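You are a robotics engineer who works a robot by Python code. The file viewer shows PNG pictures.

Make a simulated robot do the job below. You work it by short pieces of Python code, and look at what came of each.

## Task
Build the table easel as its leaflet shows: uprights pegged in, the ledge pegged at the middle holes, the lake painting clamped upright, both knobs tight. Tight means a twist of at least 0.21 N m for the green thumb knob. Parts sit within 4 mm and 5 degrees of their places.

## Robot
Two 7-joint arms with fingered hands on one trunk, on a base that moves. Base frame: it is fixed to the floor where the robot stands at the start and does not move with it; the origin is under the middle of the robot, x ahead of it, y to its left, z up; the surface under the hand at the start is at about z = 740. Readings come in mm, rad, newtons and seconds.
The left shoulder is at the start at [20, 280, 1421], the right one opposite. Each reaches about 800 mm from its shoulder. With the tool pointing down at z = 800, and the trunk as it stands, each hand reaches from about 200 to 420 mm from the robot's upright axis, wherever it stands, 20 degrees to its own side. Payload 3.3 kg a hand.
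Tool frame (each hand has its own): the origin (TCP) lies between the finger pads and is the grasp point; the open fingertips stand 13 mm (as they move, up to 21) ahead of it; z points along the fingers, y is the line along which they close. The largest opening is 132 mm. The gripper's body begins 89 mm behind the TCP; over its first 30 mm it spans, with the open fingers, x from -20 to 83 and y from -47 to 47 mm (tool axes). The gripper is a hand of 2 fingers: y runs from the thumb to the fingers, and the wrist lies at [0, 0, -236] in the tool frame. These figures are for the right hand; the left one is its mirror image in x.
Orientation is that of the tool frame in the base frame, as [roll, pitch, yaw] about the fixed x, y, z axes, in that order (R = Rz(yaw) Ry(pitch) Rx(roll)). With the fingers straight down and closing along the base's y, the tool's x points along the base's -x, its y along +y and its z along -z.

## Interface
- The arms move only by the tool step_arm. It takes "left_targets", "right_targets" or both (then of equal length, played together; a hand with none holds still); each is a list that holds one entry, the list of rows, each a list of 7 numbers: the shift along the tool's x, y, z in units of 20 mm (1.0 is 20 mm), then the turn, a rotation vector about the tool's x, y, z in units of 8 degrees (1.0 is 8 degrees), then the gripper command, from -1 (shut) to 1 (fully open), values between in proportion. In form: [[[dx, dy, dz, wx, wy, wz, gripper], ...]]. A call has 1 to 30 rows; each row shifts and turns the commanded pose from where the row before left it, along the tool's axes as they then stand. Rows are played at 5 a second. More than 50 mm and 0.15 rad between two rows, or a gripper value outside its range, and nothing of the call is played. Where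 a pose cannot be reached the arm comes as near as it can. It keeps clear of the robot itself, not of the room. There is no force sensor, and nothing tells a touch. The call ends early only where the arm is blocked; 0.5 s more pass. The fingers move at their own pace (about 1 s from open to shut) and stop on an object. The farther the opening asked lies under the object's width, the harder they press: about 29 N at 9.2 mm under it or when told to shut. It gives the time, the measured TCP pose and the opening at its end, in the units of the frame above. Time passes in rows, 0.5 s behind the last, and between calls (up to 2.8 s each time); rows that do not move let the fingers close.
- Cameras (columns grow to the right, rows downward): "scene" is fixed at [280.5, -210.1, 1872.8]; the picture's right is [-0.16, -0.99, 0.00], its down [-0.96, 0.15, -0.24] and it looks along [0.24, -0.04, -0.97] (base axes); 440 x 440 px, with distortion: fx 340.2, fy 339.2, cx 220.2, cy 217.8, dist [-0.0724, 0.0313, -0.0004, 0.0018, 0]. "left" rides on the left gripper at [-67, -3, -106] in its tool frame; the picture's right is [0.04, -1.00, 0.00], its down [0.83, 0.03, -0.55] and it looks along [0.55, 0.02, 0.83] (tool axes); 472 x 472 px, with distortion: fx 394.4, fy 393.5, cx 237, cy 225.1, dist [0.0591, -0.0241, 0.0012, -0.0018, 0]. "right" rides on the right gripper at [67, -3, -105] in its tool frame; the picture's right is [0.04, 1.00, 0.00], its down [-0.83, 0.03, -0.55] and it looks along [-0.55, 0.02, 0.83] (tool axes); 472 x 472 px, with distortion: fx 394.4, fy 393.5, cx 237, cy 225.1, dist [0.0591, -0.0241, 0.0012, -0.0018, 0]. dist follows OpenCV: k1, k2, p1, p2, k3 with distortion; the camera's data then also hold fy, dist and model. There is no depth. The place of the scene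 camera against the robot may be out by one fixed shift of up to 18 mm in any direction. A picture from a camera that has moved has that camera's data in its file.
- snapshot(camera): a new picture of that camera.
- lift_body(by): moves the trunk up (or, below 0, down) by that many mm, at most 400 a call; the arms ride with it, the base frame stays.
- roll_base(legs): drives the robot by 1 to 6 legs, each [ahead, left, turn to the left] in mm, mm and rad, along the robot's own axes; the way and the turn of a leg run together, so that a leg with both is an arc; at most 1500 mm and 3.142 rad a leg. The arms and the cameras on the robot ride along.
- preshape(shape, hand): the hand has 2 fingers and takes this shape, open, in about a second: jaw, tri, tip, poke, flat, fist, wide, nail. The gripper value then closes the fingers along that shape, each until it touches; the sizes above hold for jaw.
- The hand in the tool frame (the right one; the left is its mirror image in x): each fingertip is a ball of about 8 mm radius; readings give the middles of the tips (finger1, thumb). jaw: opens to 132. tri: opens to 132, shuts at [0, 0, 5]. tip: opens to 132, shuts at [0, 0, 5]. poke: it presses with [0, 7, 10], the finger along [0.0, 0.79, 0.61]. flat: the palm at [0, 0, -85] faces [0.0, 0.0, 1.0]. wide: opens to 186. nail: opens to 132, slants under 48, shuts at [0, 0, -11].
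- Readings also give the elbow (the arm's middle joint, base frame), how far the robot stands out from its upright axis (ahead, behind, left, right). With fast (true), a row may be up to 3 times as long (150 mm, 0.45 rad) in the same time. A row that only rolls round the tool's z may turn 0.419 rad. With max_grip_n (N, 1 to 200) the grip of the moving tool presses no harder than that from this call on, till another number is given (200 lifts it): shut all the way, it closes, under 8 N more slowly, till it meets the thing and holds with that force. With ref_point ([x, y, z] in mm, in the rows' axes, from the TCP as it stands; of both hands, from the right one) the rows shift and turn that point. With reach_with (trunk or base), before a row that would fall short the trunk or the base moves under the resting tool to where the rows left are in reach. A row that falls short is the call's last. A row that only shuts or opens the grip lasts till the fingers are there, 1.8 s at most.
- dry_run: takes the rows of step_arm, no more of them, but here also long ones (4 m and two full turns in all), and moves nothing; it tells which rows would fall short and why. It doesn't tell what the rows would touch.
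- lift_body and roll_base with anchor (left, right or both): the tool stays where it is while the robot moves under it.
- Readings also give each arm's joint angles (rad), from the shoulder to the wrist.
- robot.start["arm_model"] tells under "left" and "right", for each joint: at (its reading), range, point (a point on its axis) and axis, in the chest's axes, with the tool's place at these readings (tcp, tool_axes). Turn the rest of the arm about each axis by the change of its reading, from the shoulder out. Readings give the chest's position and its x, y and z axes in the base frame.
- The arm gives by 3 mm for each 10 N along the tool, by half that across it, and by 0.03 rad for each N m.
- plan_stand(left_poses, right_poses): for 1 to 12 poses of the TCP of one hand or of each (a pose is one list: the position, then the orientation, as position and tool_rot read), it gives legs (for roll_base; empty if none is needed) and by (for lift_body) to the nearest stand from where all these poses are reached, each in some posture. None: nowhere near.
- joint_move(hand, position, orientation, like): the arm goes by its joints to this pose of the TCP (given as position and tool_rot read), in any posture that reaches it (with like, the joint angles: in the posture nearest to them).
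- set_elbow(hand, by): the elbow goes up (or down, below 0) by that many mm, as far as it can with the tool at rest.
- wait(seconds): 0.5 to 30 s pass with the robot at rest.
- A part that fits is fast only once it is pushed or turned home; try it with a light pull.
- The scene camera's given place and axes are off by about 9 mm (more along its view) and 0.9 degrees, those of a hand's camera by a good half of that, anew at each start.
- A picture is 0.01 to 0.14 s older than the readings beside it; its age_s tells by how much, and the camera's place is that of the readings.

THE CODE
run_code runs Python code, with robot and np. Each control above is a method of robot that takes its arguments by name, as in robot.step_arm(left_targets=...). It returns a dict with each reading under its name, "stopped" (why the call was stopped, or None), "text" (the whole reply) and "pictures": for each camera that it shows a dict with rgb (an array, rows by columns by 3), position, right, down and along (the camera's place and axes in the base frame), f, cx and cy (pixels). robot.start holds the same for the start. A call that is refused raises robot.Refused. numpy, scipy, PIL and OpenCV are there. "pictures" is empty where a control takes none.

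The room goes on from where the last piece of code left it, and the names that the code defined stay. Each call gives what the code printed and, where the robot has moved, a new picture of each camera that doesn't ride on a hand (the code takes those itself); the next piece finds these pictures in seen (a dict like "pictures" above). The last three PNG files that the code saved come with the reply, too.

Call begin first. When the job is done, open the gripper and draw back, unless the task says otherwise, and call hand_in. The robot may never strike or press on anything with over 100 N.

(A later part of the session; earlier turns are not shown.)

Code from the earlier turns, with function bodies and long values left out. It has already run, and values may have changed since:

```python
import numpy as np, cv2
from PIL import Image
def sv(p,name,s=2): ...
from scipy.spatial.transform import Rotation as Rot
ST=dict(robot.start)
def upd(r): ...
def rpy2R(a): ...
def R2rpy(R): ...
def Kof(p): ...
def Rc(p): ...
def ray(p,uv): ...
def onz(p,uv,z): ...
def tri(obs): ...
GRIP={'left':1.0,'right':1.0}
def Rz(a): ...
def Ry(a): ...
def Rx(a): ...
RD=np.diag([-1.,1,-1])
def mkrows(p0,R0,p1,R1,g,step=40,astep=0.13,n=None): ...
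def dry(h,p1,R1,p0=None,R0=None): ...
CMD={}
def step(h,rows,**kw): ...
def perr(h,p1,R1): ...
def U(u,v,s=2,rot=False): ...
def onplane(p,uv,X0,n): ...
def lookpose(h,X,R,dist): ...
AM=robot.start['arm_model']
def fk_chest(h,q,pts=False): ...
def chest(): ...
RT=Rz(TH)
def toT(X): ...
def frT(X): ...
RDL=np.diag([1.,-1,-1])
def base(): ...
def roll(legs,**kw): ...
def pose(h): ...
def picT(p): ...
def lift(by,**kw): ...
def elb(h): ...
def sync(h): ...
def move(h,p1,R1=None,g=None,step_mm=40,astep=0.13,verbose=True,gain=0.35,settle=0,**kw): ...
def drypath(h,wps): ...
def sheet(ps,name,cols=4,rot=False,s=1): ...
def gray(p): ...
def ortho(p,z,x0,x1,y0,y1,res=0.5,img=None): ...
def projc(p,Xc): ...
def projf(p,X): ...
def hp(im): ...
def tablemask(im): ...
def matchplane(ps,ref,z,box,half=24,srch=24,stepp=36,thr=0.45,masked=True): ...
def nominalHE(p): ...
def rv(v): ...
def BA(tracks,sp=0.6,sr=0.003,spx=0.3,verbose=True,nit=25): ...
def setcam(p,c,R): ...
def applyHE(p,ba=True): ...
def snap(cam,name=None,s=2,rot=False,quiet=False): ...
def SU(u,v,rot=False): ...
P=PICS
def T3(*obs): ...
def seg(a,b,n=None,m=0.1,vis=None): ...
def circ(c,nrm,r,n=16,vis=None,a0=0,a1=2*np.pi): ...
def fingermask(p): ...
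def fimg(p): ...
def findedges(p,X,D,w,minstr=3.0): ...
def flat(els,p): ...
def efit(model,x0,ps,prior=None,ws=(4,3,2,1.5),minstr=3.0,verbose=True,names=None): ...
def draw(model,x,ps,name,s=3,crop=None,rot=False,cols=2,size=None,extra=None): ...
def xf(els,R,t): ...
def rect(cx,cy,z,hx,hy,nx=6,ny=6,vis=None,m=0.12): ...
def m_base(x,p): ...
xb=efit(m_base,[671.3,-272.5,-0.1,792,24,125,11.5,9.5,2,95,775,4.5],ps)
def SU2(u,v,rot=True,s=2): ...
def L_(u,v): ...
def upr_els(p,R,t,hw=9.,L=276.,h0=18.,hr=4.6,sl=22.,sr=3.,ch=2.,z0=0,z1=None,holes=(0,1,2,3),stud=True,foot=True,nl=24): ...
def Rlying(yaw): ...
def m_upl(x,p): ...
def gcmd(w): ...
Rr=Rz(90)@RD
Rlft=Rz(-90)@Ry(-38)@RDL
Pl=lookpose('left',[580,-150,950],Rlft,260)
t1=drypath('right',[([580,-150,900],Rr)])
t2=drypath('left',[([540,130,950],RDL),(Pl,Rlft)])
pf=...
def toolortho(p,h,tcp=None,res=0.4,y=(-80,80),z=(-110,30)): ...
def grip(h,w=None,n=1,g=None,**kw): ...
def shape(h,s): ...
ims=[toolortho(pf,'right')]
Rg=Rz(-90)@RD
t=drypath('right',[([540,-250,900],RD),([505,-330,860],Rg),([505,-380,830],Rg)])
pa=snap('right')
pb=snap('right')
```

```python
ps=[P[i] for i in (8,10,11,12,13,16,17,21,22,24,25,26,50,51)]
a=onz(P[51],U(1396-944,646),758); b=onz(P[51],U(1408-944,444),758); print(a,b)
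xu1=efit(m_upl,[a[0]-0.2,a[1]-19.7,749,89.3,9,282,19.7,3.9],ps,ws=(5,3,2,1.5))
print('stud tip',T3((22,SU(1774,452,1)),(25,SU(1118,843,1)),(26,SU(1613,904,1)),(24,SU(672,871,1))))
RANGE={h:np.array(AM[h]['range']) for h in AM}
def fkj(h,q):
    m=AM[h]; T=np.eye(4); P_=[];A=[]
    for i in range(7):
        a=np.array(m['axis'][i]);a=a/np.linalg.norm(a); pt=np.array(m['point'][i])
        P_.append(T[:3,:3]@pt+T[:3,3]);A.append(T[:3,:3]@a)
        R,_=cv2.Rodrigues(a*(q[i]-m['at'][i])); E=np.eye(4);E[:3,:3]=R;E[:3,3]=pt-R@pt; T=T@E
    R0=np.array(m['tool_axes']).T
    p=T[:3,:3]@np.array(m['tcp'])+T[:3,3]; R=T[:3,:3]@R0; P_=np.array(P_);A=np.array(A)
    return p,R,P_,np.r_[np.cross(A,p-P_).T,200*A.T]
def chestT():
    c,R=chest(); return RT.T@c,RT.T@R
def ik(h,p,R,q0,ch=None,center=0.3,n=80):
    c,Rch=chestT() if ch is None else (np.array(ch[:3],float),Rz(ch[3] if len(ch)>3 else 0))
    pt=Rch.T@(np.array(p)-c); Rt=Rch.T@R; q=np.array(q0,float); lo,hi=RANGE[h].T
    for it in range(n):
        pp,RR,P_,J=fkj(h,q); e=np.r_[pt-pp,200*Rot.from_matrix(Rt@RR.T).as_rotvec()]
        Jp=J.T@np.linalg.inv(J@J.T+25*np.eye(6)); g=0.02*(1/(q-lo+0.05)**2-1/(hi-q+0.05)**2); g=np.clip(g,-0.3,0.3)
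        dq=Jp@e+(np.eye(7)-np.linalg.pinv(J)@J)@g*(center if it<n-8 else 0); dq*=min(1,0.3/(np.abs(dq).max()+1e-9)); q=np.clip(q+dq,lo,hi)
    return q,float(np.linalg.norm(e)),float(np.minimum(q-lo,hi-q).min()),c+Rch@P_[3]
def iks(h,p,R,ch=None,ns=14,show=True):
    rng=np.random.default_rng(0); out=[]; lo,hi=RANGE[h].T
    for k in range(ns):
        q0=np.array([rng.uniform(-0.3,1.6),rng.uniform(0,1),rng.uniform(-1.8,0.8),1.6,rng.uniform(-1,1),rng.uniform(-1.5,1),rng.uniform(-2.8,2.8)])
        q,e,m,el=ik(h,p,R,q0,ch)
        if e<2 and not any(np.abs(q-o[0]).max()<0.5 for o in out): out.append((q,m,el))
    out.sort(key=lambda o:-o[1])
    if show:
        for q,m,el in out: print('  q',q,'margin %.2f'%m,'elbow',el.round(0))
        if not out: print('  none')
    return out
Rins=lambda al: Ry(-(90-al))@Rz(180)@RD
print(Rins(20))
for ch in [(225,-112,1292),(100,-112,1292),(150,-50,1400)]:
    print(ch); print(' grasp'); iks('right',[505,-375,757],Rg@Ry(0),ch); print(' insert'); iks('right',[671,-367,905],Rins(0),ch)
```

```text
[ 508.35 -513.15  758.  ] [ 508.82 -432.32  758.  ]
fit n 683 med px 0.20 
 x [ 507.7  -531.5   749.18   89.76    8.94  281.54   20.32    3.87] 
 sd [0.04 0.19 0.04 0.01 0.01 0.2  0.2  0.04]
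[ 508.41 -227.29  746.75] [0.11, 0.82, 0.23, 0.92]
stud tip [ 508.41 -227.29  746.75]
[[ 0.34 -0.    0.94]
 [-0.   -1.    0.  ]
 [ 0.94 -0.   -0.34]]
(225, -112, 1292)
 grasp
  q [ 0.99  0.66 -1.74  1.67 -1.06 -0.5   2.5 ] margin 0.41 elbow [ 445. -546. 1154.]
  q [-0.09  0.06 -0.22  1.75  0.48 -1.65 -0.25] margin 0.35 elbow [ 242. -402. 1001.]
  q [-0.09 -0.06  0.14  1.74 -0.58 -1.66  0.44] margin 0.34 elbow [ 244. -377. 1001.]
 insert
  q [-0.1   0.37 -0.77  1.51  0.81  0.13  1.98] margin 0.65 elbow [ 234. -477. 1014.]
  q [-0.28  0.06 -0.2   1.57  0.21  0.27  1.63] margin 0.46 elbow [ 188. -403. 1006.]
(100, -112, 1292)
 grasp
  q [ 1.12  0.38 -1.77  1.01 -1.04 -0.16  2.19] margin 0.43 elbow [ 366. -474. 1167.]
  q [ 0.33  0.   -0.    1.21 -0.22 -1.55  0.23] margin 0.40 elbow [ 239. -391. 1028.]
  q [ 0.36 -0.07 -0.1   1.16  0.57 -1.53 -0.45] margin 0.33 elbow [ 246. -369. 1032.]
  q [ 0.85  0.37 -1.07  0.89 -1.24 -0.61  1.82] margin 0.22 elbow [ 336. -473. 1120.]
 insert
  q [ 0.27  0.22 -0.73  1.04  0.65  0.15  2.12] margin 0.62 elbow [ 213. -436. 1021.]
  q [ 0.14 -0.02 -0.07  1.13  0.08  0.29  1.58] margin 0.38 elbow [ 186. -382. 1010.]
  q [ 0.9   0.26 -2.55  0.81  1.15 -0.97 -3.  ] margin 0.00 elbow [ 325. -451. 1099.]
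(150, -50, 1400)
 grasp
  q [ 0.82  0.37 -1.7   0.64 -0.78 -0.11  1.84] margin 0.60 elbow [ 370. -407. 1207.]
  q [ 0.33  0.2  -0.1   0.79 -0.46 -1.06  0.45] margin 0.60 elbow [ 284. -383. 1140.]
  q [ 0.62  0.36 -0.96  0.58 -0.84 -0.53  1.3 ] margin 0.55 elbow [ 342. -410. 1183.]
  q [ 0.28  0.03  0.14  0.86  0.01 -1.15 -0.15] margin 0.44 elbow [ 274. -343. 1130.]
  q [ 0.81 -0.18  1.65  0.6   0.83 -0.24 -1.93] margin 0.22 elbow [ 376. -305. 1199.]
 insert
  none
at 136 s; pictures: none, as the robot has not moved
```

```python
def jm(h,p,R,like=None):
    kw={} if like is None else dict(like=[float(v) for v in like])
    r=robot.joint_move(hand=h,position=[float(v) for v in RT@np.array(p,float)],orientation=[float(v) for v in R2rpy(RT@R)],**kw); upd(r)
    CMD[h]=(np.array(p,float),R.copy()); print(h,'jm',r['stopped'],perr(h,p,R),ST[h+'_joint angles'],elb(h).round(0)); return r
def setelb(h,by):
    r=robot.set_elbow(hand=h,by=by); upd(r); print(r['stopped'],ST[h+'_joint angles'],elb(h).round(0),perr(h,*CMD[h])); return r
r=setelb('right',-200); print(r['text'][-600:])
```

```text
None [0.984, 0.712, -1.445, 1.932, -1.461, -0.513, 2.723] [ 440. -565. 1160.] (array([-0.57, -0.49, -0.18]), array([-0.07,  0.1 , -0.21]))
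n: [393.3, -491.2, 830.2]
right_tool_rot: [3.139, -0.001, 1.317]
right_finger_gap: 131.3
right_shape: jaw
right_fingertips: [[-0.3, 74.0, 5.6], [-0.6, -74.9, 4.3]]
right_joint angles: [0.984, 0.712, -1.445, 1.932, -1.461, -0.513, 2.723]
right_elbow: [280.8, -658.4, 1160.1]
right hand out of reach, approached as far as the arm can: row 1
trunk travel left (down, up): [-574.0, 187.0]
robot x, y, heading: [187.3, -165.1, -0.261]
stands out: [402.0, 299.0, 506.0, 512.0]
chest position: [189.9, -167.3, 1290.9]
chest axes: [[0.9656, -0.2597, -0.011], [0.2597, 0.9657, 0.0], [0.0106, -0.0029, 0.9999]]
at 137 s; pictures: scene
```

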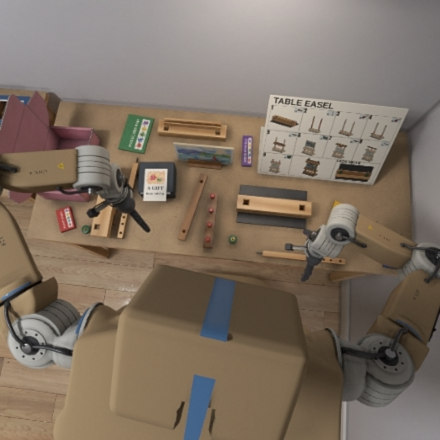

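```python
al=20
Rg1=Rz(-90.24)@Ry(-al)@RD   # check sign
print(Rg1)
Rg1=Rz(-90.24)@Ry(-al)@RD if (Rz(-90)@Ry(-al)@RD)[1,2]<0 else None
for z in (870,850,757):
    print(z); s=iks('right',[508,-379,z],Rg1)
for ch in [(150,-112,1330)]:
    for z in (870,757):
        print(ch,z); s=iks('right',[508,-379,z],Rg1,ch)
    print('ins'); iks('right',[671,-367,905],Rins(20),ch);iks('right',[671,-367,960],Rins(20),ch)
print('ins'); iks('right',[671,-367,905],Rins(20));iks('right',[671,-367,960],Rins(20));
```

```text
[[ 0.    1.   -0.  ]
 [ 0.94 -0.   -0.34]
 [-0.34  0.   -0.94]]
870
  q [ 1.65  0.16 -2.33  1.95 -1.19 -0.14 -2.97] margin 0.04 elbow [ 532. -419. 1293.]
850
  q [ 1.58  0.16 -2.33  1.89 -1.19 -0.18 -3.  ] margin 0.00 elbow [ 531. -419. 1273.]
757
  q [ 0.09  0.25 -0.58  1.64 -0.2  -1.77  0.75] margin 0.24 elbow [ 288. -450. 1009.]
  q [ 0.17  0.32 -0.87  1.63  0.48 -1.78  0.33] margin 0.23 elbow [ 305. -463. 1016.]
  q [ 1.13  0.25 -2.02  1.47 -1.33 -0.48  2.93] margin 0.08 elbow [ 495. -440. 1156.]
(150, -112, 1330) 870
  q [ 1.42  0.2  -2.13  1.43 -1.31 -0.18  2.87] margin 0.13 elbow [ 450. -426. 1273.]
  q [ 0.28  0.15 -0.45  1.61 -0.18 -1.95  0.56] margin 0.06 elbow [ 271. -422. 1060.]
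  q [ 0.35  0.24 -0.7   1.61  0.33 -1.96  0.28] margin 0.05 elbow [ 285. -444. 1070.]
(150, -112, 1330) 757
  q [ 0.39  0.16 -0.58  1.1  -0.56 -1.5   1.04] margin 0.50 elbow [ 297. -423. 1072.]
  q [ 0.32  0.03 -0.66  1.05  0.73 -1.47 -0.11] margin 0.43 elbow [ 280. -381. 1062.]
  q [ 0.98  0.13 -1.79  0.81 -1.2  -0.49  2.34] margin 0.26 elbow [ 405. -400. 1164.]
  q [ 0.74  0.18 -1.12  0.8  -1.22 -1.03  1.93] margin 0.25 elbow [ 371. -419. 1125.]
  q [ 0.43 -0.34  0.01  0.79  1.24 -0.87 -0.97] margin 0.06 elbow [ 306. -293. 1094.]
ins
  q [ 0.22  0.46 -0.93  1.46  0.62 -0.42  2.18] margin 0.83 elbow [ 242. -500. 1071.]
  q [-0.01  0.11 -0.26  1.5   0.22 -0.27  1.7 ] margin 0.51 elbow [ 190. -415. 1041.]
  q [ 0.26  0.56 -0.96  1.7   0.65 -0.61  2.14] margin 0.82 elbow [ 249. -526. 1086.]
  q [-0.02  0.16 -0.3   1.73  0.26 -0.48  1.7 ] margin 0.56 elbow [ 188. -430. 1042.]
ins
  q [ 0.02  0.57 -0.94  1.86  0.82 -0.51  1.95] margin 0.65 elbow [ 261. -530. 1035.]
  q [-0.26  0.18 -0.32  1.9   0.32 -0.39  1.65] margin 0.58 elbow [ 191. -435. 1007.]
  q [ 0.02  0.59 -0.88  2.08  0.85 -0.67  1.8 ] margin 0.43 elbow [ 262. -536. 1038.]
  q [-0.24  0.21 -0.34  2.1   0.38 -0.6   1.59] margin 0.41 elbow [ 196. -444. 1008.]
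  q [ 1.45  0.39 -2.4   2.05 -1.17 -1.71 -1.21] margin 0.16 elbow [ 512. -485. 1236.]
at 137 s; pictures: none, as the robot has not moved
```

```python
roll([[-70,0,0]]); lift(70); sync('left');sync('right')
s=iks('right',[508,-379,860],Rg1)
q=[o for o in s if o[0][5]<-1.3][0][0]
jm('right',[508,-379,860],Rg1,q); print(chestT()[0])
```

```text
base T (array([ 149.82, -114.11]), np.float64(-0.38338157096681513)) stands out [402.0, 311.0, 505.0, 511.0]
chest [ 154.77 -112.5  1358.3 ] L [ 488.44  149.01 1050.  ] R [ 434.84 -373.93  898.7 ]
  q [ 0.27  0.15 -0.45  1.49 -0.29 -1.83  0.68] margin 0.18 elbow [ 271. -422. 1087.]
  q [ 0.33  0.22 -0.73  1.49  0.37 -1.83  0.26] margin 0.18 elbow [ 281. -436. 1093.]
  q [ 1.28  0.19 -2.06  1.29 -1.3  -0.27  2.76] margin 0.17 elbow [ 443. -423. 1263.]
right jm None (array([ 0.99,  0.68, -0.1 ]), array([-0.06,  0.03,  0.23])) [0.262, 0.147, -0.449, 1.503, -0.319, -1.827, 0.71] [ 269. -424. 1086.]
[ 155.01 -112.23 1361.  ]
at 143 s; pictures: scene
```

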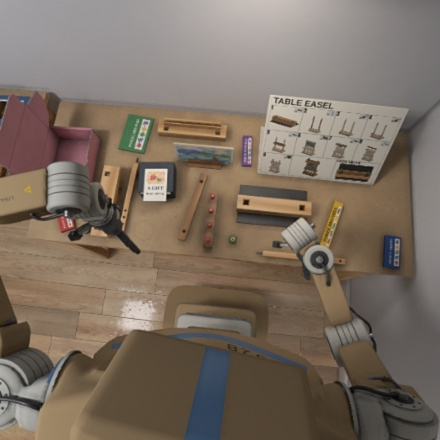

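```python
def tipTCP(X,R,dz=5.): return np.array(X,float)-R@[0,0,dz]
G1=np.array([508.35,-379,752.5])
print(drypath('right',[(tipTCP(G1,Rg1),Rg1)]))
move('right',tipTCP(G1+[0,0,30],Rg1),Rg1,g=gcmd(44),gain=0.3,settle=2)
pa=snap('right')
def m_fix(fn): return lambda x,p: fn(x,p)
x=efit(m_upl,xu1,[pa],prior=[3,3,0.01,1,.01,.01,.01,.01])
draw(m_upl,xu1,[pa],'a.png',s=2,cols=1)
```

```text
every row is in reach
right fingertips at the last pose, as now bent (base frame): [[466.0, -515.0, 753.0], [322.0, -476.0, 753.0]]
right at [ 510.76 -377.45  785.3 ] err [-2.41  0.16  1.9 ] [-0.06  0.03  0.23] gap 71.9 elb [ 289. -421. 1096.] t 144.1
pic 52 right [ 511.04 -281.12  866.96]
fit n 79 med px 0.14 
 x [ 507.17 -531.51  749.18   89.72    8.95  281.54   20.32    3.87] 
 sd [0.06 0.09 0.01 0.03 0.01 0.01 0.01 0.01]
at 144 s; pictures: scene, a.png
```

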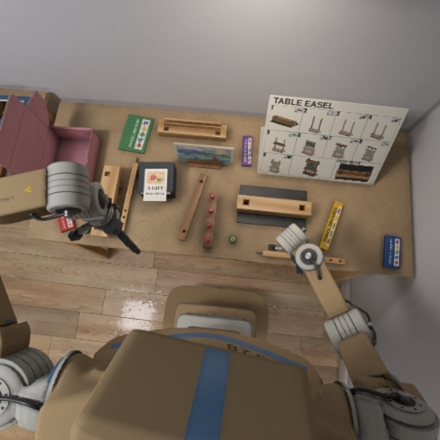

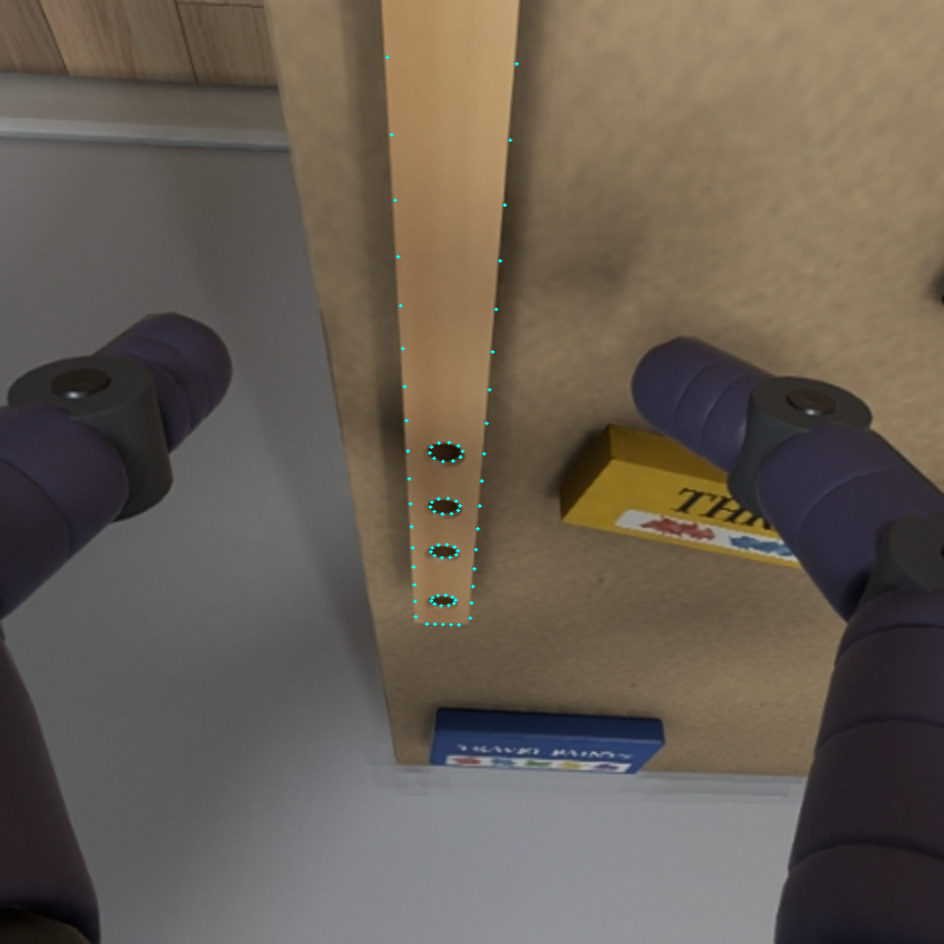

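```python
def servo(h,p1,R1=None,tol=0.9,n=3,gain=0.7,g=None,**kw):
    if R1 is None: R1=CMD[h][1]
    move(h,p1,R1,g=g,gain=gain,settle=1,verbose=False,**kw)
    for i in range(n):
        e,a=perr(h,p1,R1)
        if np.linalg.norm(e)<tol and np.linalg.norm(a)<0.45: break
        move(h,p1,R1,gain=gain*0.8,settle=1,verbose=False)
    e,a=perr(h,p1,R1); print(h,'servo',pose(h)[0],'err',e,a,'gap',ST[h+'_finger_gap'],'t',ST['time'])
servo('right',tipTCP(G1+[0,0,15],Rg1),Rg1,g=gcmd(40))
servo('right',tipTCP(G1,Rg1),Rg1,step_mm=8)
grip('right',g=-1,n=2)
pa=snap('right','a.png')
```

```text
right servo [ 506.05 -378.8   772.3 ] err [ 2.31  1.51 -0.1 ] [0.06 0.3  0.31] gap 40.4 t 147.0
right servo [ 508.07 -377.44  757.5 ] err [ 0.29  0.15 -0.3 ] [-0.35  0.14  0.14] gap 40.4 t 149.3
right gap 15.3 [[0.2, 14.7, 3.9], [0.5, -12.7, 2.8]] pos [ 508.   -377.56  757.2 ]
pic 53 right [ 507.96 -281.64  839.34]
at 151 s; pictures: scene, a.png
```

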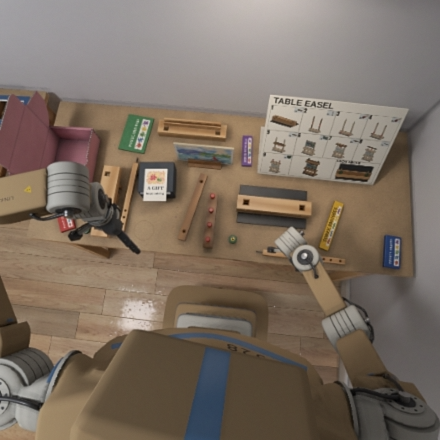

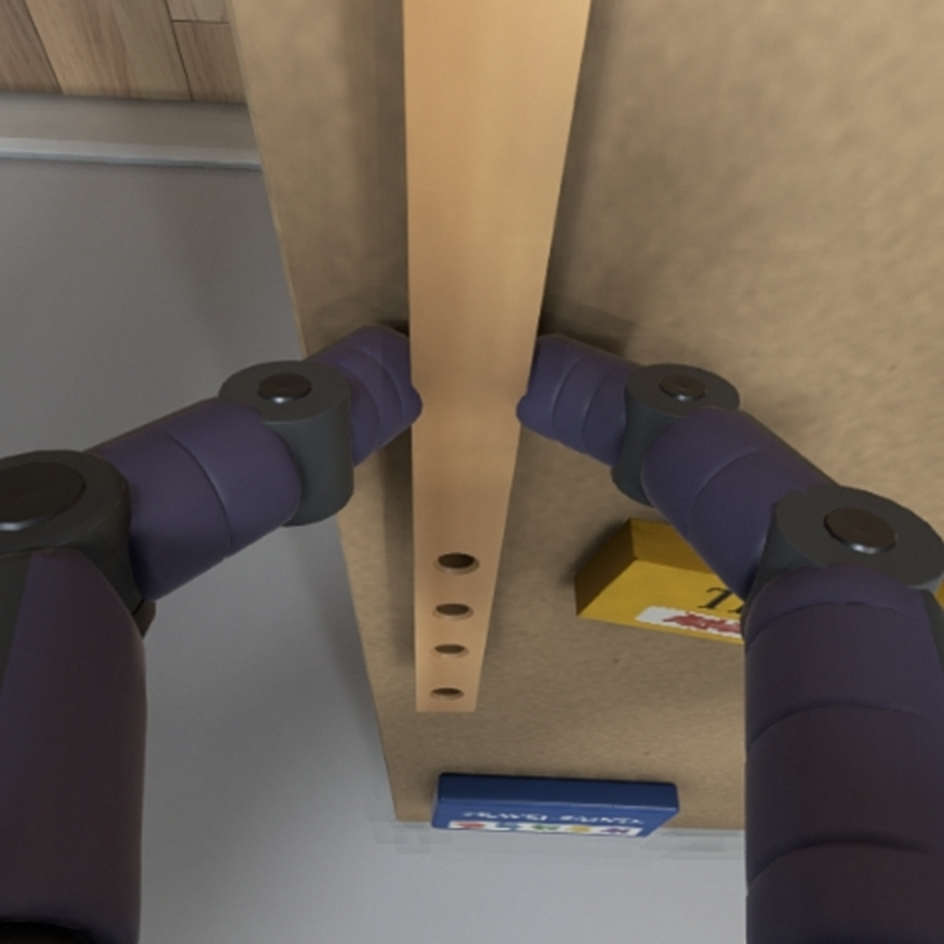

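```python
def inhand_model(els_fn,R0,t0):
    # x = [dt(3) in tool, drot(3) deg in tool about the pinch point]
    def m(x,p):
        t,R=p.get('hold',p['tcp']); dR=rv(np.radians(x[3:6])); c=np.array([0,0,4.])
        return els_fn(p,R@dR@R0,t+R@(c+dR@(t0-c)+x[:3]))
    return m
def inhand_upd(x,R0,t0):
    dR=rv(np.radians(x[3:6])); c=np.array([0,0,4.]); return dR@R0,c+dR@(t0-c)+x[:3]
UP=dict(hw=9.,L=281.,h0=18.,hr=3.88,ch=2.)
fu=lambda p,R,t: upr_els(p,R,t,foot=False,stud=False,nl=40,**UP)
t,R=P[53]['tcp']; Ru=Rlying(xu1[3]); tu=xu1[:3]+Ru[:,2]*2.2
H1=(R.T@Ru,R.T@(tu-t)); print(H1)
m=inhand_model(fu,*H1); x=efit(m,np.zeros(6),[P[53]],prior=[2,2,2,3,3,3]); H1=inhand_upd(x,*H1)
move('right',CMD['right'][0]+[0,0,25],step_mm=8,gain=0.2,settle=1)
pa=snap('right'); m=inhand_model(fu,*H1); x=efit(m,np.zeros(6),[pa],prior=[2,2,2,3,3,3],ws=(8,4,2,1.5)); draw(m,x,[pa],'a.png',s=2,cols=1)
print(ST['right_fingertips'])
```

```text
(array([[-0.  , -0.34,  0.94],
       [-1.  ,  0.  , -0.  ],
       [-0.  , -0.94, -0.34]]), array([-140.2 ,    0.69,   58.59]))
fit n 95 med px 0.14 
 x [ 0.4   1.17 -0.85  0.5   0.16  0.57] 
 sd [0.31 0.08 0.29 1.03 0.08 0.37]
right at [ 508.67 -376.56  781.9 ] err [-0.47 -0.82  0.47] [-0.15  0.06  0.06] gap 15.3 elb [ 282. -421. 1097.] t 152.7
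pic 54 right [ 508.63 -280.64  864.04]
fit n 95 med px 0.13 
 x [-0.19  0.04  0.29 -0.33  0.08  0.12] 
 sd [0.29 0.09 0.29 1.04 0.08 0.37]
[[0.2, 14.7, 3.9], [0.5, -12.7, 2.8]]
at 153 s; pictures: scene, a.png
```

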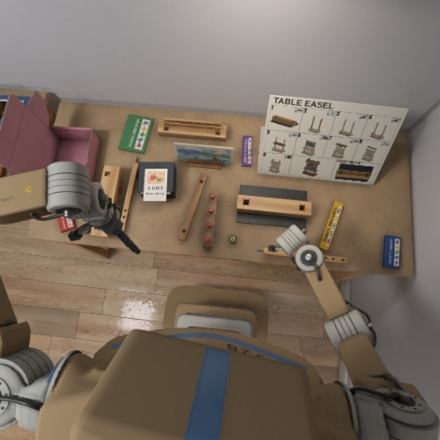

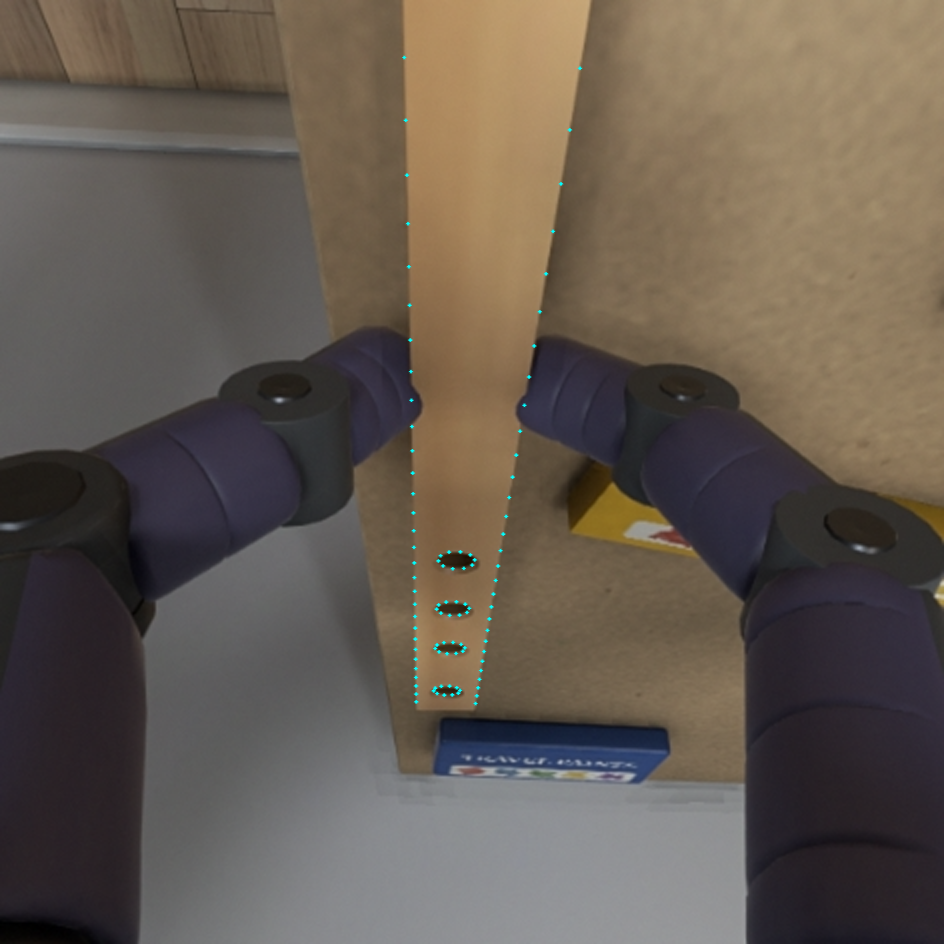

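```python
H1=inhand_upd(x,*H1)
def tcpfor(H,Ro,to):
    R=Ro@H[0].T; return np.array(to,float)-R@H[1],R
BASE=dict(c=np.array([xb[0],xb[1],0]),yaw=xb[2],top=792.4,hz=775.7)
def BP(x,y,z): return BASE['c']+Rz(BASE['yaw'])@np.array([x,y,z],float)
Rup=lambda: Rz(BASE['yaw'])@np.array([[0,-1,0],[1,0,0],[0,0,1.]])
pA,RA=tcpfor(H1,Rup(),BP(-70,-95,840)); pB,RB=tcpfor(H1,Rup(),BP(0,-95,812)); pC,RC=tcpfor(H1,Rup(),BP(0,-95,757))
p0,R0=CMD['right']; Rmid=R0@rv(Rot.from_matrix(R0.T@RA).as_rotvec()*0.4)
wps=[(p0+[20,0,80],R0),([570,-375,930],Rmid),(pA,RA),(pB,RB),(pC,RC)]
print(pA,pB,pC); t=drypath('right',wps); print(t)
if 'every row' in t:
    for w in wps[:3]: move('right',*w,step_mm=25,astep=0.09,gain=0.3); print(ST['right_joint angles'])
    pa=snap('right'); m=inhand_model(fu,*H1); x=efit(m,np.zeros(6),[pa],prior=[2,2,2,3,3,3],ws=(8,4,2,1.5)); draw(m,x,[pa],'a.png',s=2,cols=1)
```

```text
[ 593.6  -366.06  991.36] [ 663.6  -365.9   963.36] [ 663.6  -365.9   908.36]
every row is in reach
right fingertips at the last pose, as now bent (base frame): [[548.0, -538.0, 907.0], [555.0, -511.0, 907.0]]
right at [ 528.99 -377.91  863.4 ] err [-0.7   0.7  -1.13] [ 0.11 -0.34 -0.04] gap 15.3 elb [ 286. -418. 1098.] t 153.8
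[0.328, 0.126, -0.449, 1.419, -0.307, -1.81, 0.686]
right at [ 571.41 -372.49  928.1 ] err [-1.41 -2.51  1.9 ] [-0.28  0.   -0.01] gap 15.3 elb [ 213. -380. 1074.] t 156.2
[0.054, -0.047, 0.033, 1.899, -0.145, -1.536, 0.667]
right at [ 593.59 -364.46  992.  ] err [ 0.01 -1.6  -0.64] [ 0.15  0.03 -0.09] gap 15.3 elb [  98. -348. 1080.] t 160.2
[-0.342, -0.159, 0.024, 1.991, -0.03, -0.421, 1.412]
pic 55 right [ 511.8  -363.03 1088.2 ]
fit n 91 med px 0.30 
 x [ 0.34 -0.21 -0.07  0.36 -0.37 -0.11] 
 sd [0.32 0.09 0.32 1.06 0.08 0.38]
at 160 s; pictures: scene, a.png
```

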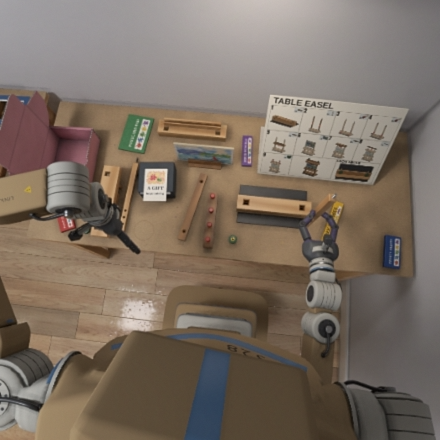

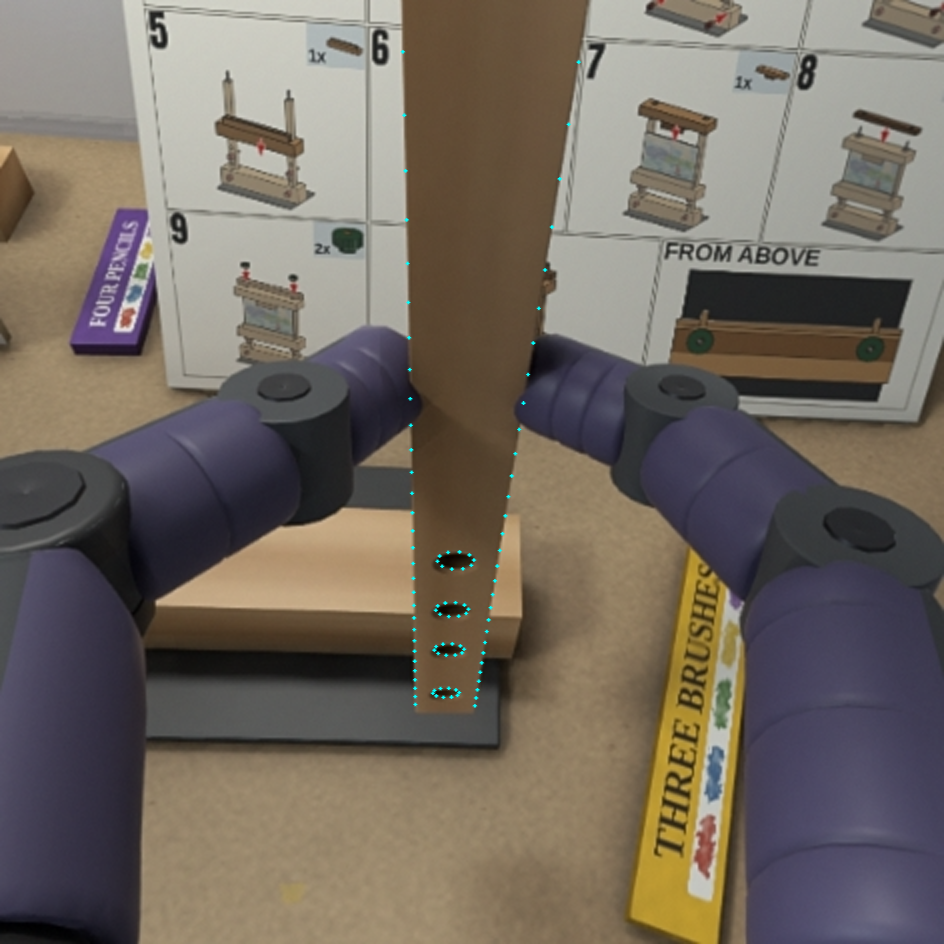

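```python
H1=inhand_upd(x,*H1)
pB,RB=tcpfor(H1,Rup(),BP(0,-95,808)); servo('right',pB,RB,step_mm=20)
Rv=Rz(-62)@Ry(-42)@RDL; Pv=lookpose('left',[671,-367,860],Rv,300); print(Pv,Pv-236*Rv[:,2])
t=drypath('left',[([520,50,1000],Rz(-55)@Ry(-20)@RDL),(Pv,Rv)]); print(t)
if 'every row' in t:
    move('left',[520,50,1000],Rz(-55)@Ry(-20)@RDL); move('left',Pv,Rv,settle=1)
    pa=snap('right'); pb=snap('left'); pb['hold']=pa['tcp']
    m=inhand_model(fu,*H1); mm=lambda x,p: m(x,p)+m_base(xb,p)
    draw(mm,np.zeros(6),[pa,pb],'a.png',s=2,cols=2)
```

```text
right servo [ 663.23 -366.54  959.4 ] err [ 0.31  0.45 -0.4 ] [-0.32  0.05  0.01] gap 15.3 t 163.0
[ 594.   -215.74  901.  ] [ 519.86  -76.31 1076.38]
every row is in reach
left fingertips at the last pose, as now bent (base frame): [[447.0, -379.0, 897.0], [592.0, -345.0, 898.0]]
left at [518.27  50.98 998.1 ] err [ 1.73 -0.98  1.9 ] [-0.25  0.06 -0.03] gap 132.1 elb [ 414.  325. 1335.] t 164.3
left at [ 593.13 -215.12  900.2 ] err [ 0.87 -0.61  0.8 ] [ 0.07 -0.14  0.06] gap 132.1 elb [ 423.  132. 1220.] t 167.3
pic 56 right [ 580.95 -364.76 1053.82]
pic 57 left [ 541.83 -109.09  939.75]
at 167 s; pictures: scene, a.png
```

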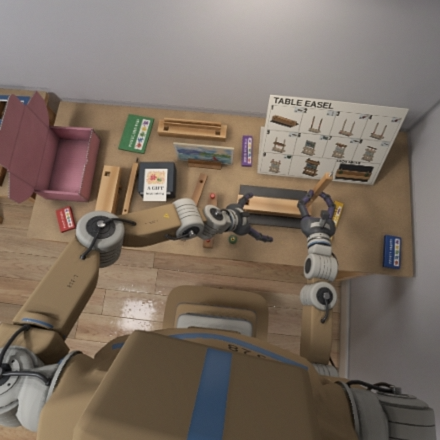

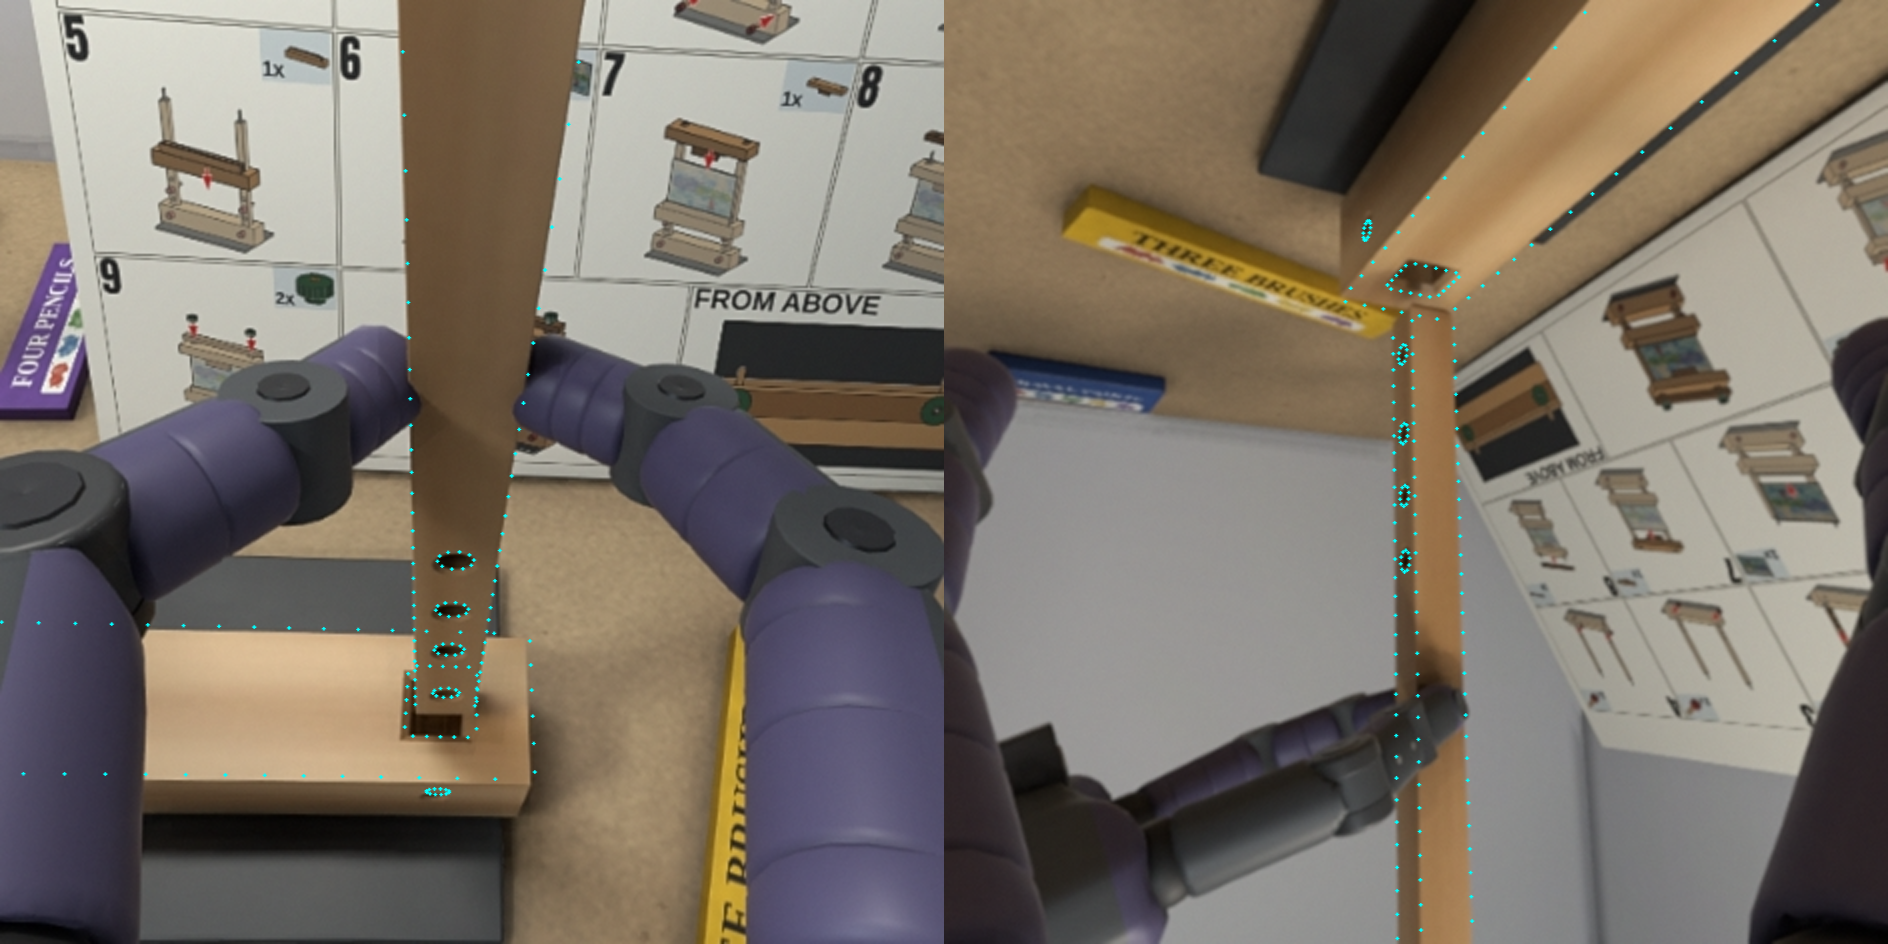

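```python
def jfit(model,x0,prior,ps,sp=0.8,sr=0.2,**kw):
    n=len(x0); idx={p['id']:i for i,p in enumerate(ps)}
    def m(x,p):
        d=x[n+6*idx[p['id']]:n+6*idx[p['id']]+6]; R=rv(np.radians(d[3:])); c=p['position']
        return xf(model(x[:n],p),R,c-R@c+d[:3])
    verbose=kw.pop('verbose',True)
    x=efit(m,np.r_[x0,np.zeros(6*len(ps))],ps,prior=np.r_[prior,np.tile([sp]*3+[sr]*3,len(ps))],verbose=False,**kw)
    if verbose: print('x',x[:n],'\ncams',x[n:].reshape(-1,6))
    return x[:n],m,x
def posemodel(fn,R0,t0,static=None):
    def m(x,p):
        return fn(p,rv(np.radians(x[3:6]))@R0,t0+x[:3])+([] if static is None else static(p))
    return m
def objpose(h,H):
    t,R=pose(h); return R@H[0],t+R@H[1]
sbase=lambda p: m_base(xb,p)
Ro,to=objpose('right',H1); print(to-BP(0,-95,808),np.degrees(Rot.from_matrix(Ro@Rup().T).as_rotvec()))
x,m,xa=jfit(posemodel(fu,Rup(),BP(0,-95,808),sbase),np.zeros(6),[3,3,3,2,2,2],[pa,pb])
draw(m,xa,[pa,pb],'a.png',s=4,cols=2,crop=BP(0,-95,810),size=200)
```

```text
[ 0.02 -1.12 -0.78] [-0.16 -0.06  0.07]
x [ 0.79 -2.42  0.27 -0.35 -0.05  1.66] 
cams [[-0.98  0.92 -0.68  0.06  0.05  0.15]
 [-0.27 -1.35 -0.92  0.21  0.02  0.07]]
at 167 s; pictures: a.png
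```

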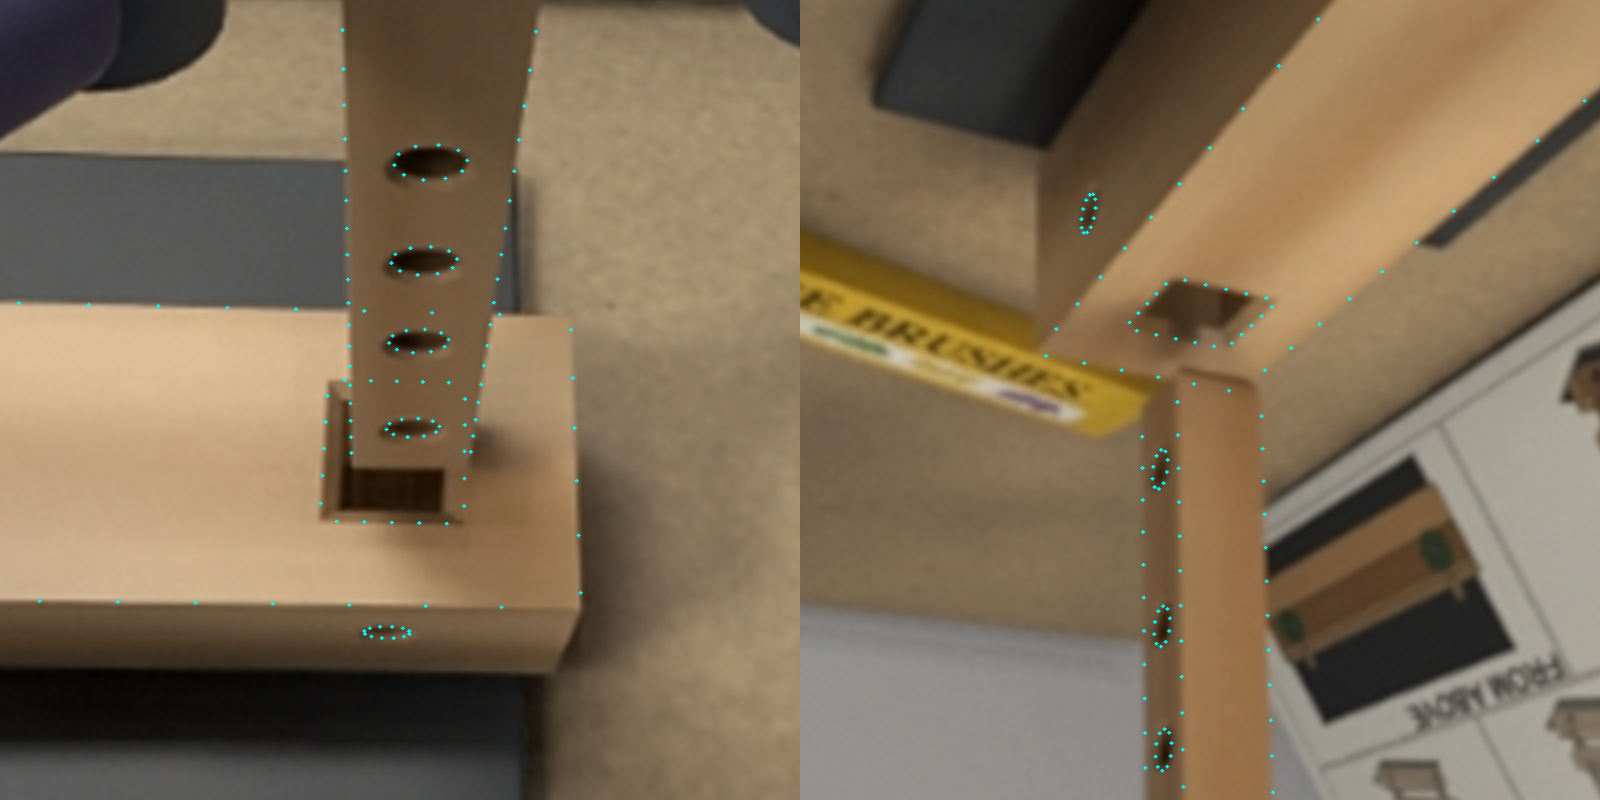

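```python
def nudge(h,dt,dr=(0,0,0),about=None,step_mm=8,settle=1,verbose=True,**kw):
    p0,R0=CMD[h]; dR=rv(np.radians(dr)); c=p0 if about is None else np.array(about,float)
    return move(h,c+dR@(p0-c)+np.array(dt,float),dR@R0,gain=0,step_mm=step_mm,settle=settle,verbose=verbose,**kw)
nudge('right',[-0.8,2.1,-12],[0.35,0.05,-1.4],BP(0,-95,808))
pa=snap('right'); pb=snap('left')
x,m,xa=jfit(posemodel(fu,Rup(),BP(0,-95.29,796),sbase),np.zeros(6),[3,3,3,2,2,2],[pa,pb])
draw(m,xa,[pa,pb],'a.png',s=4,cols=2,crop=BP(0,-95,810),size=160)
```

```text
right at [ 662.74 -365.43  945.2 ] err [-0.01  0.45  2.03] [ 0.17 -0.04 -0.13] gap 15.3 elb [ 172. -347. 1072.] t 168.7
pic 58 right [ 580.53 -362.31 1041.01]
pic 59 left [ 542.1  -110.88  938.25]
x [-1.17  1.91  6.56  0.36  0.13  0.33] 
cams [[-0.34  0.52 -0.81 -0.15  0.06 -0.05]
 [-0.44 -2.05 -1.33  0.16  0.07  0.06]]
at 169 s; pictures: scene, a.png
```

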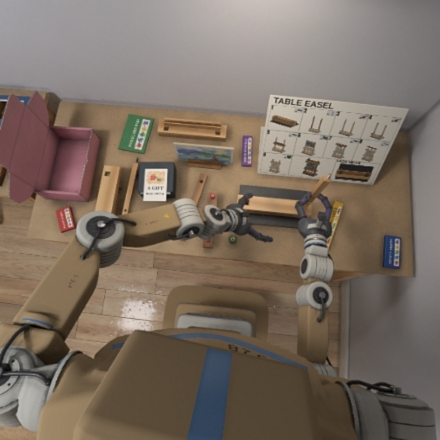

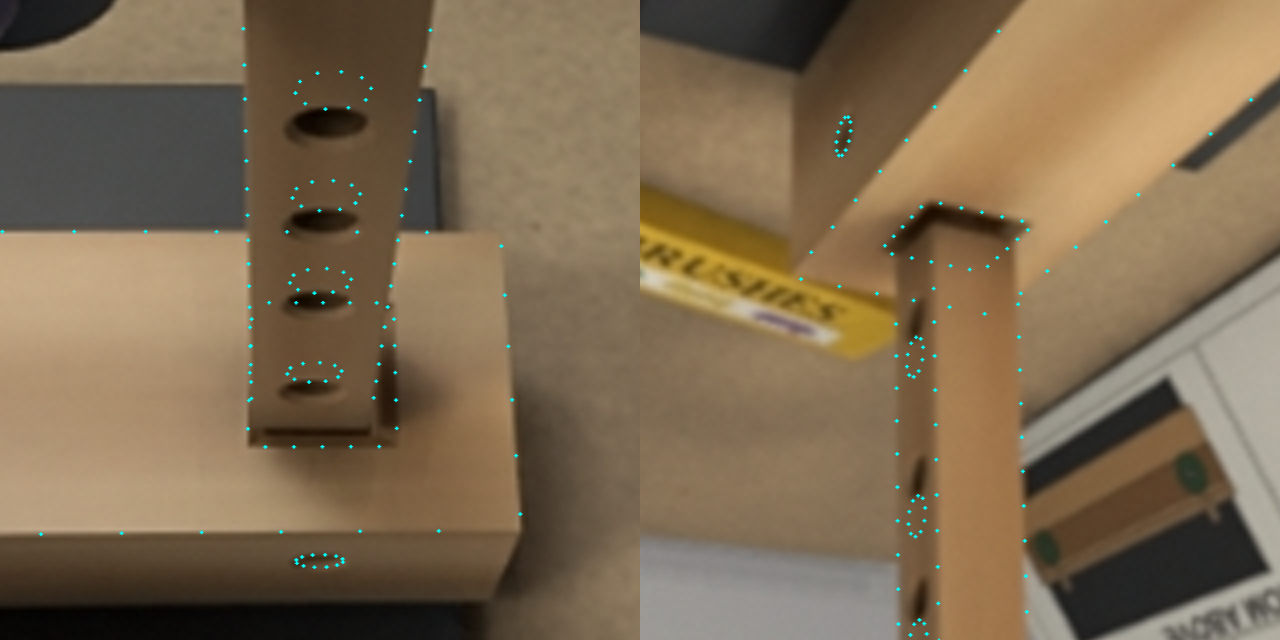

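```python
def measure(h,H,fn,Rt,tt,ps,static,prior=(2,2,2,1.5,1.5,1.5),ws=(4,3,2,1.5),**kw):
    Ro,to=objpose(h,H); x0=np.r_[to-tt,np.degrees(Rot.from_matrix(Ro@Rt.T).as_rotvec())]; print('from grip',x0)
    return jfit(posemodel(fn,Rt,tt,static),x0,prior,ps,ws=ws,**kw)
x,m,xa=measure('right',H1,fu,Rup(),BP(0,-95.29,796),[pa,pb],sbase)
draw(m,xa,[pa,pb],'a.png',s=4,cols=2,crop=BP(0,-95,810),size=160)
```

```text
from grip [-0.99  1.73 -1.81  0.36  0.06 -1.28]
x [-0.96  1.94 -0.72  0.36  0.12  0.25] 
cams [[-0.44  0.43 -0.54 -0.14  0.05 -0.  ]
 [-0.3  -2.43 -1.56  0.17  0.04  0.04]]
at 169 s; pictures: a.png
```

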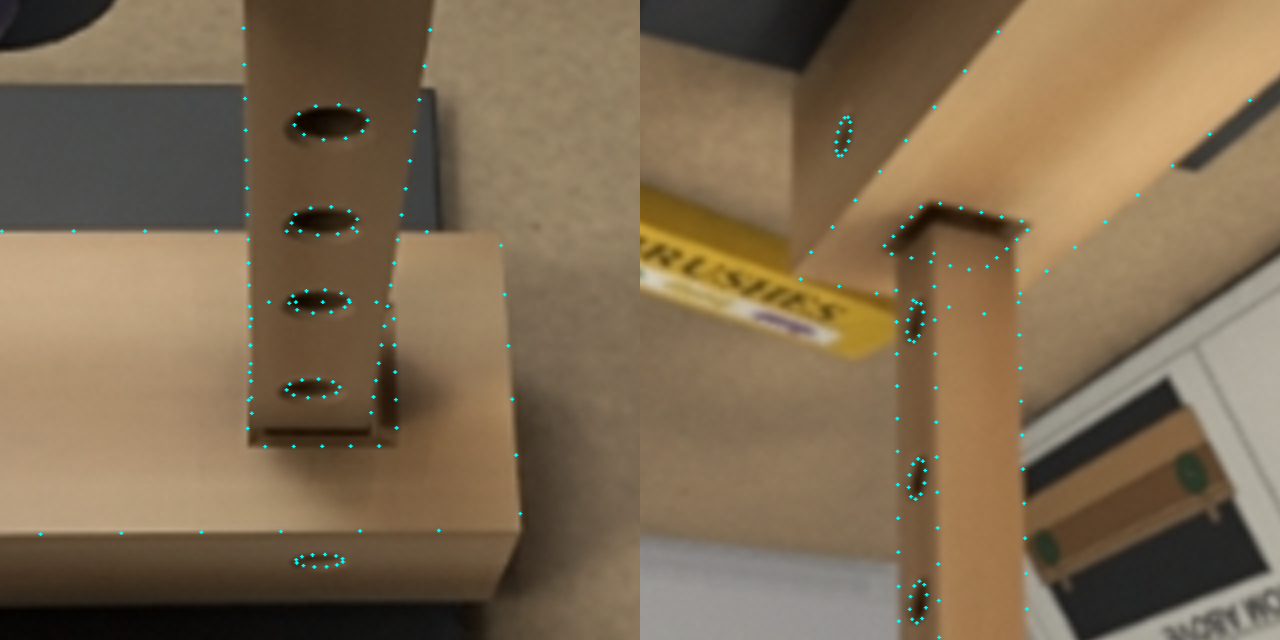

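```python
nudge('right',[0.7,-1.0,-2],[-0.12,-0.05,0],BP(0,-95,796))
for i in range(3):
    nudge('right',[0,0,-8],step_mm=4); print(objpose('right',H1)[1]-BP(0,-95.29,757.7))
pa=snap('right'); pb=snap('left')
fu2=lambda p,R,t: upr_els(p,R,t,foot=False,stud=False,nl=30,z0=40,holes=(1,2,3),**UP)
x,m,xa=measure('right',H1,fu2,Rup(),BP(0,-95.29,757.7),[pa,pb],sbase)
draw(m,xa,[pa,pb],'a.png',s=4,cols=2,crop=BP(0,-95,810),size=160)
```

```text
right at [ 662.94 -366.62  943.8 ] err [0.34 0.96 1.42] [-0.01 -0.21 -0.29] gap 15.3 elb [ 173. -349. 1071.] t 169.5
right at [ 662.55 -365.89  936.6 ] err [0.74 0.23 0.62] [ 0.01 -0.09 -0.12] gap 15.3 elb [ 175. -346. 1072.] t 170.2
[-1.18  1.37 27.89]
right at [ 663.61 -367.17  927.9 ] err [-0.32  1.51  1.32] [ 0.05 -0.09 -0.01] gap 15.3 elb [ 175. -348. 1071.] t 170.9
[-0.12 -0.02 19.19]
right at [ 663.87 -366.58  921.  ] err [-0.58  0.92  0.22] [ 0.05 -0.09 -0.01] gap 15.3 elb [ 177. -352. 1073.] t 171.6
[ 0.14  0.56 12.29]
pic 60 right [ 581.67 -363.3  1016.81]
pic 61 left [ 542.1  -110.88  938.25]
from grip [ 0.14  0.56 12.29  0.36  0.06 -1.4 ]
x [ 0.1   0.31 13.02  0.17  0.15  0.26] 
cams [[-0.31  0.5  -0.43 -0.1   0.04 -0.09]
 [-0.41 -2.17 -1.48  0.18  0.01  0.02]]
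at 172 s; pictures: scene, a.png
```

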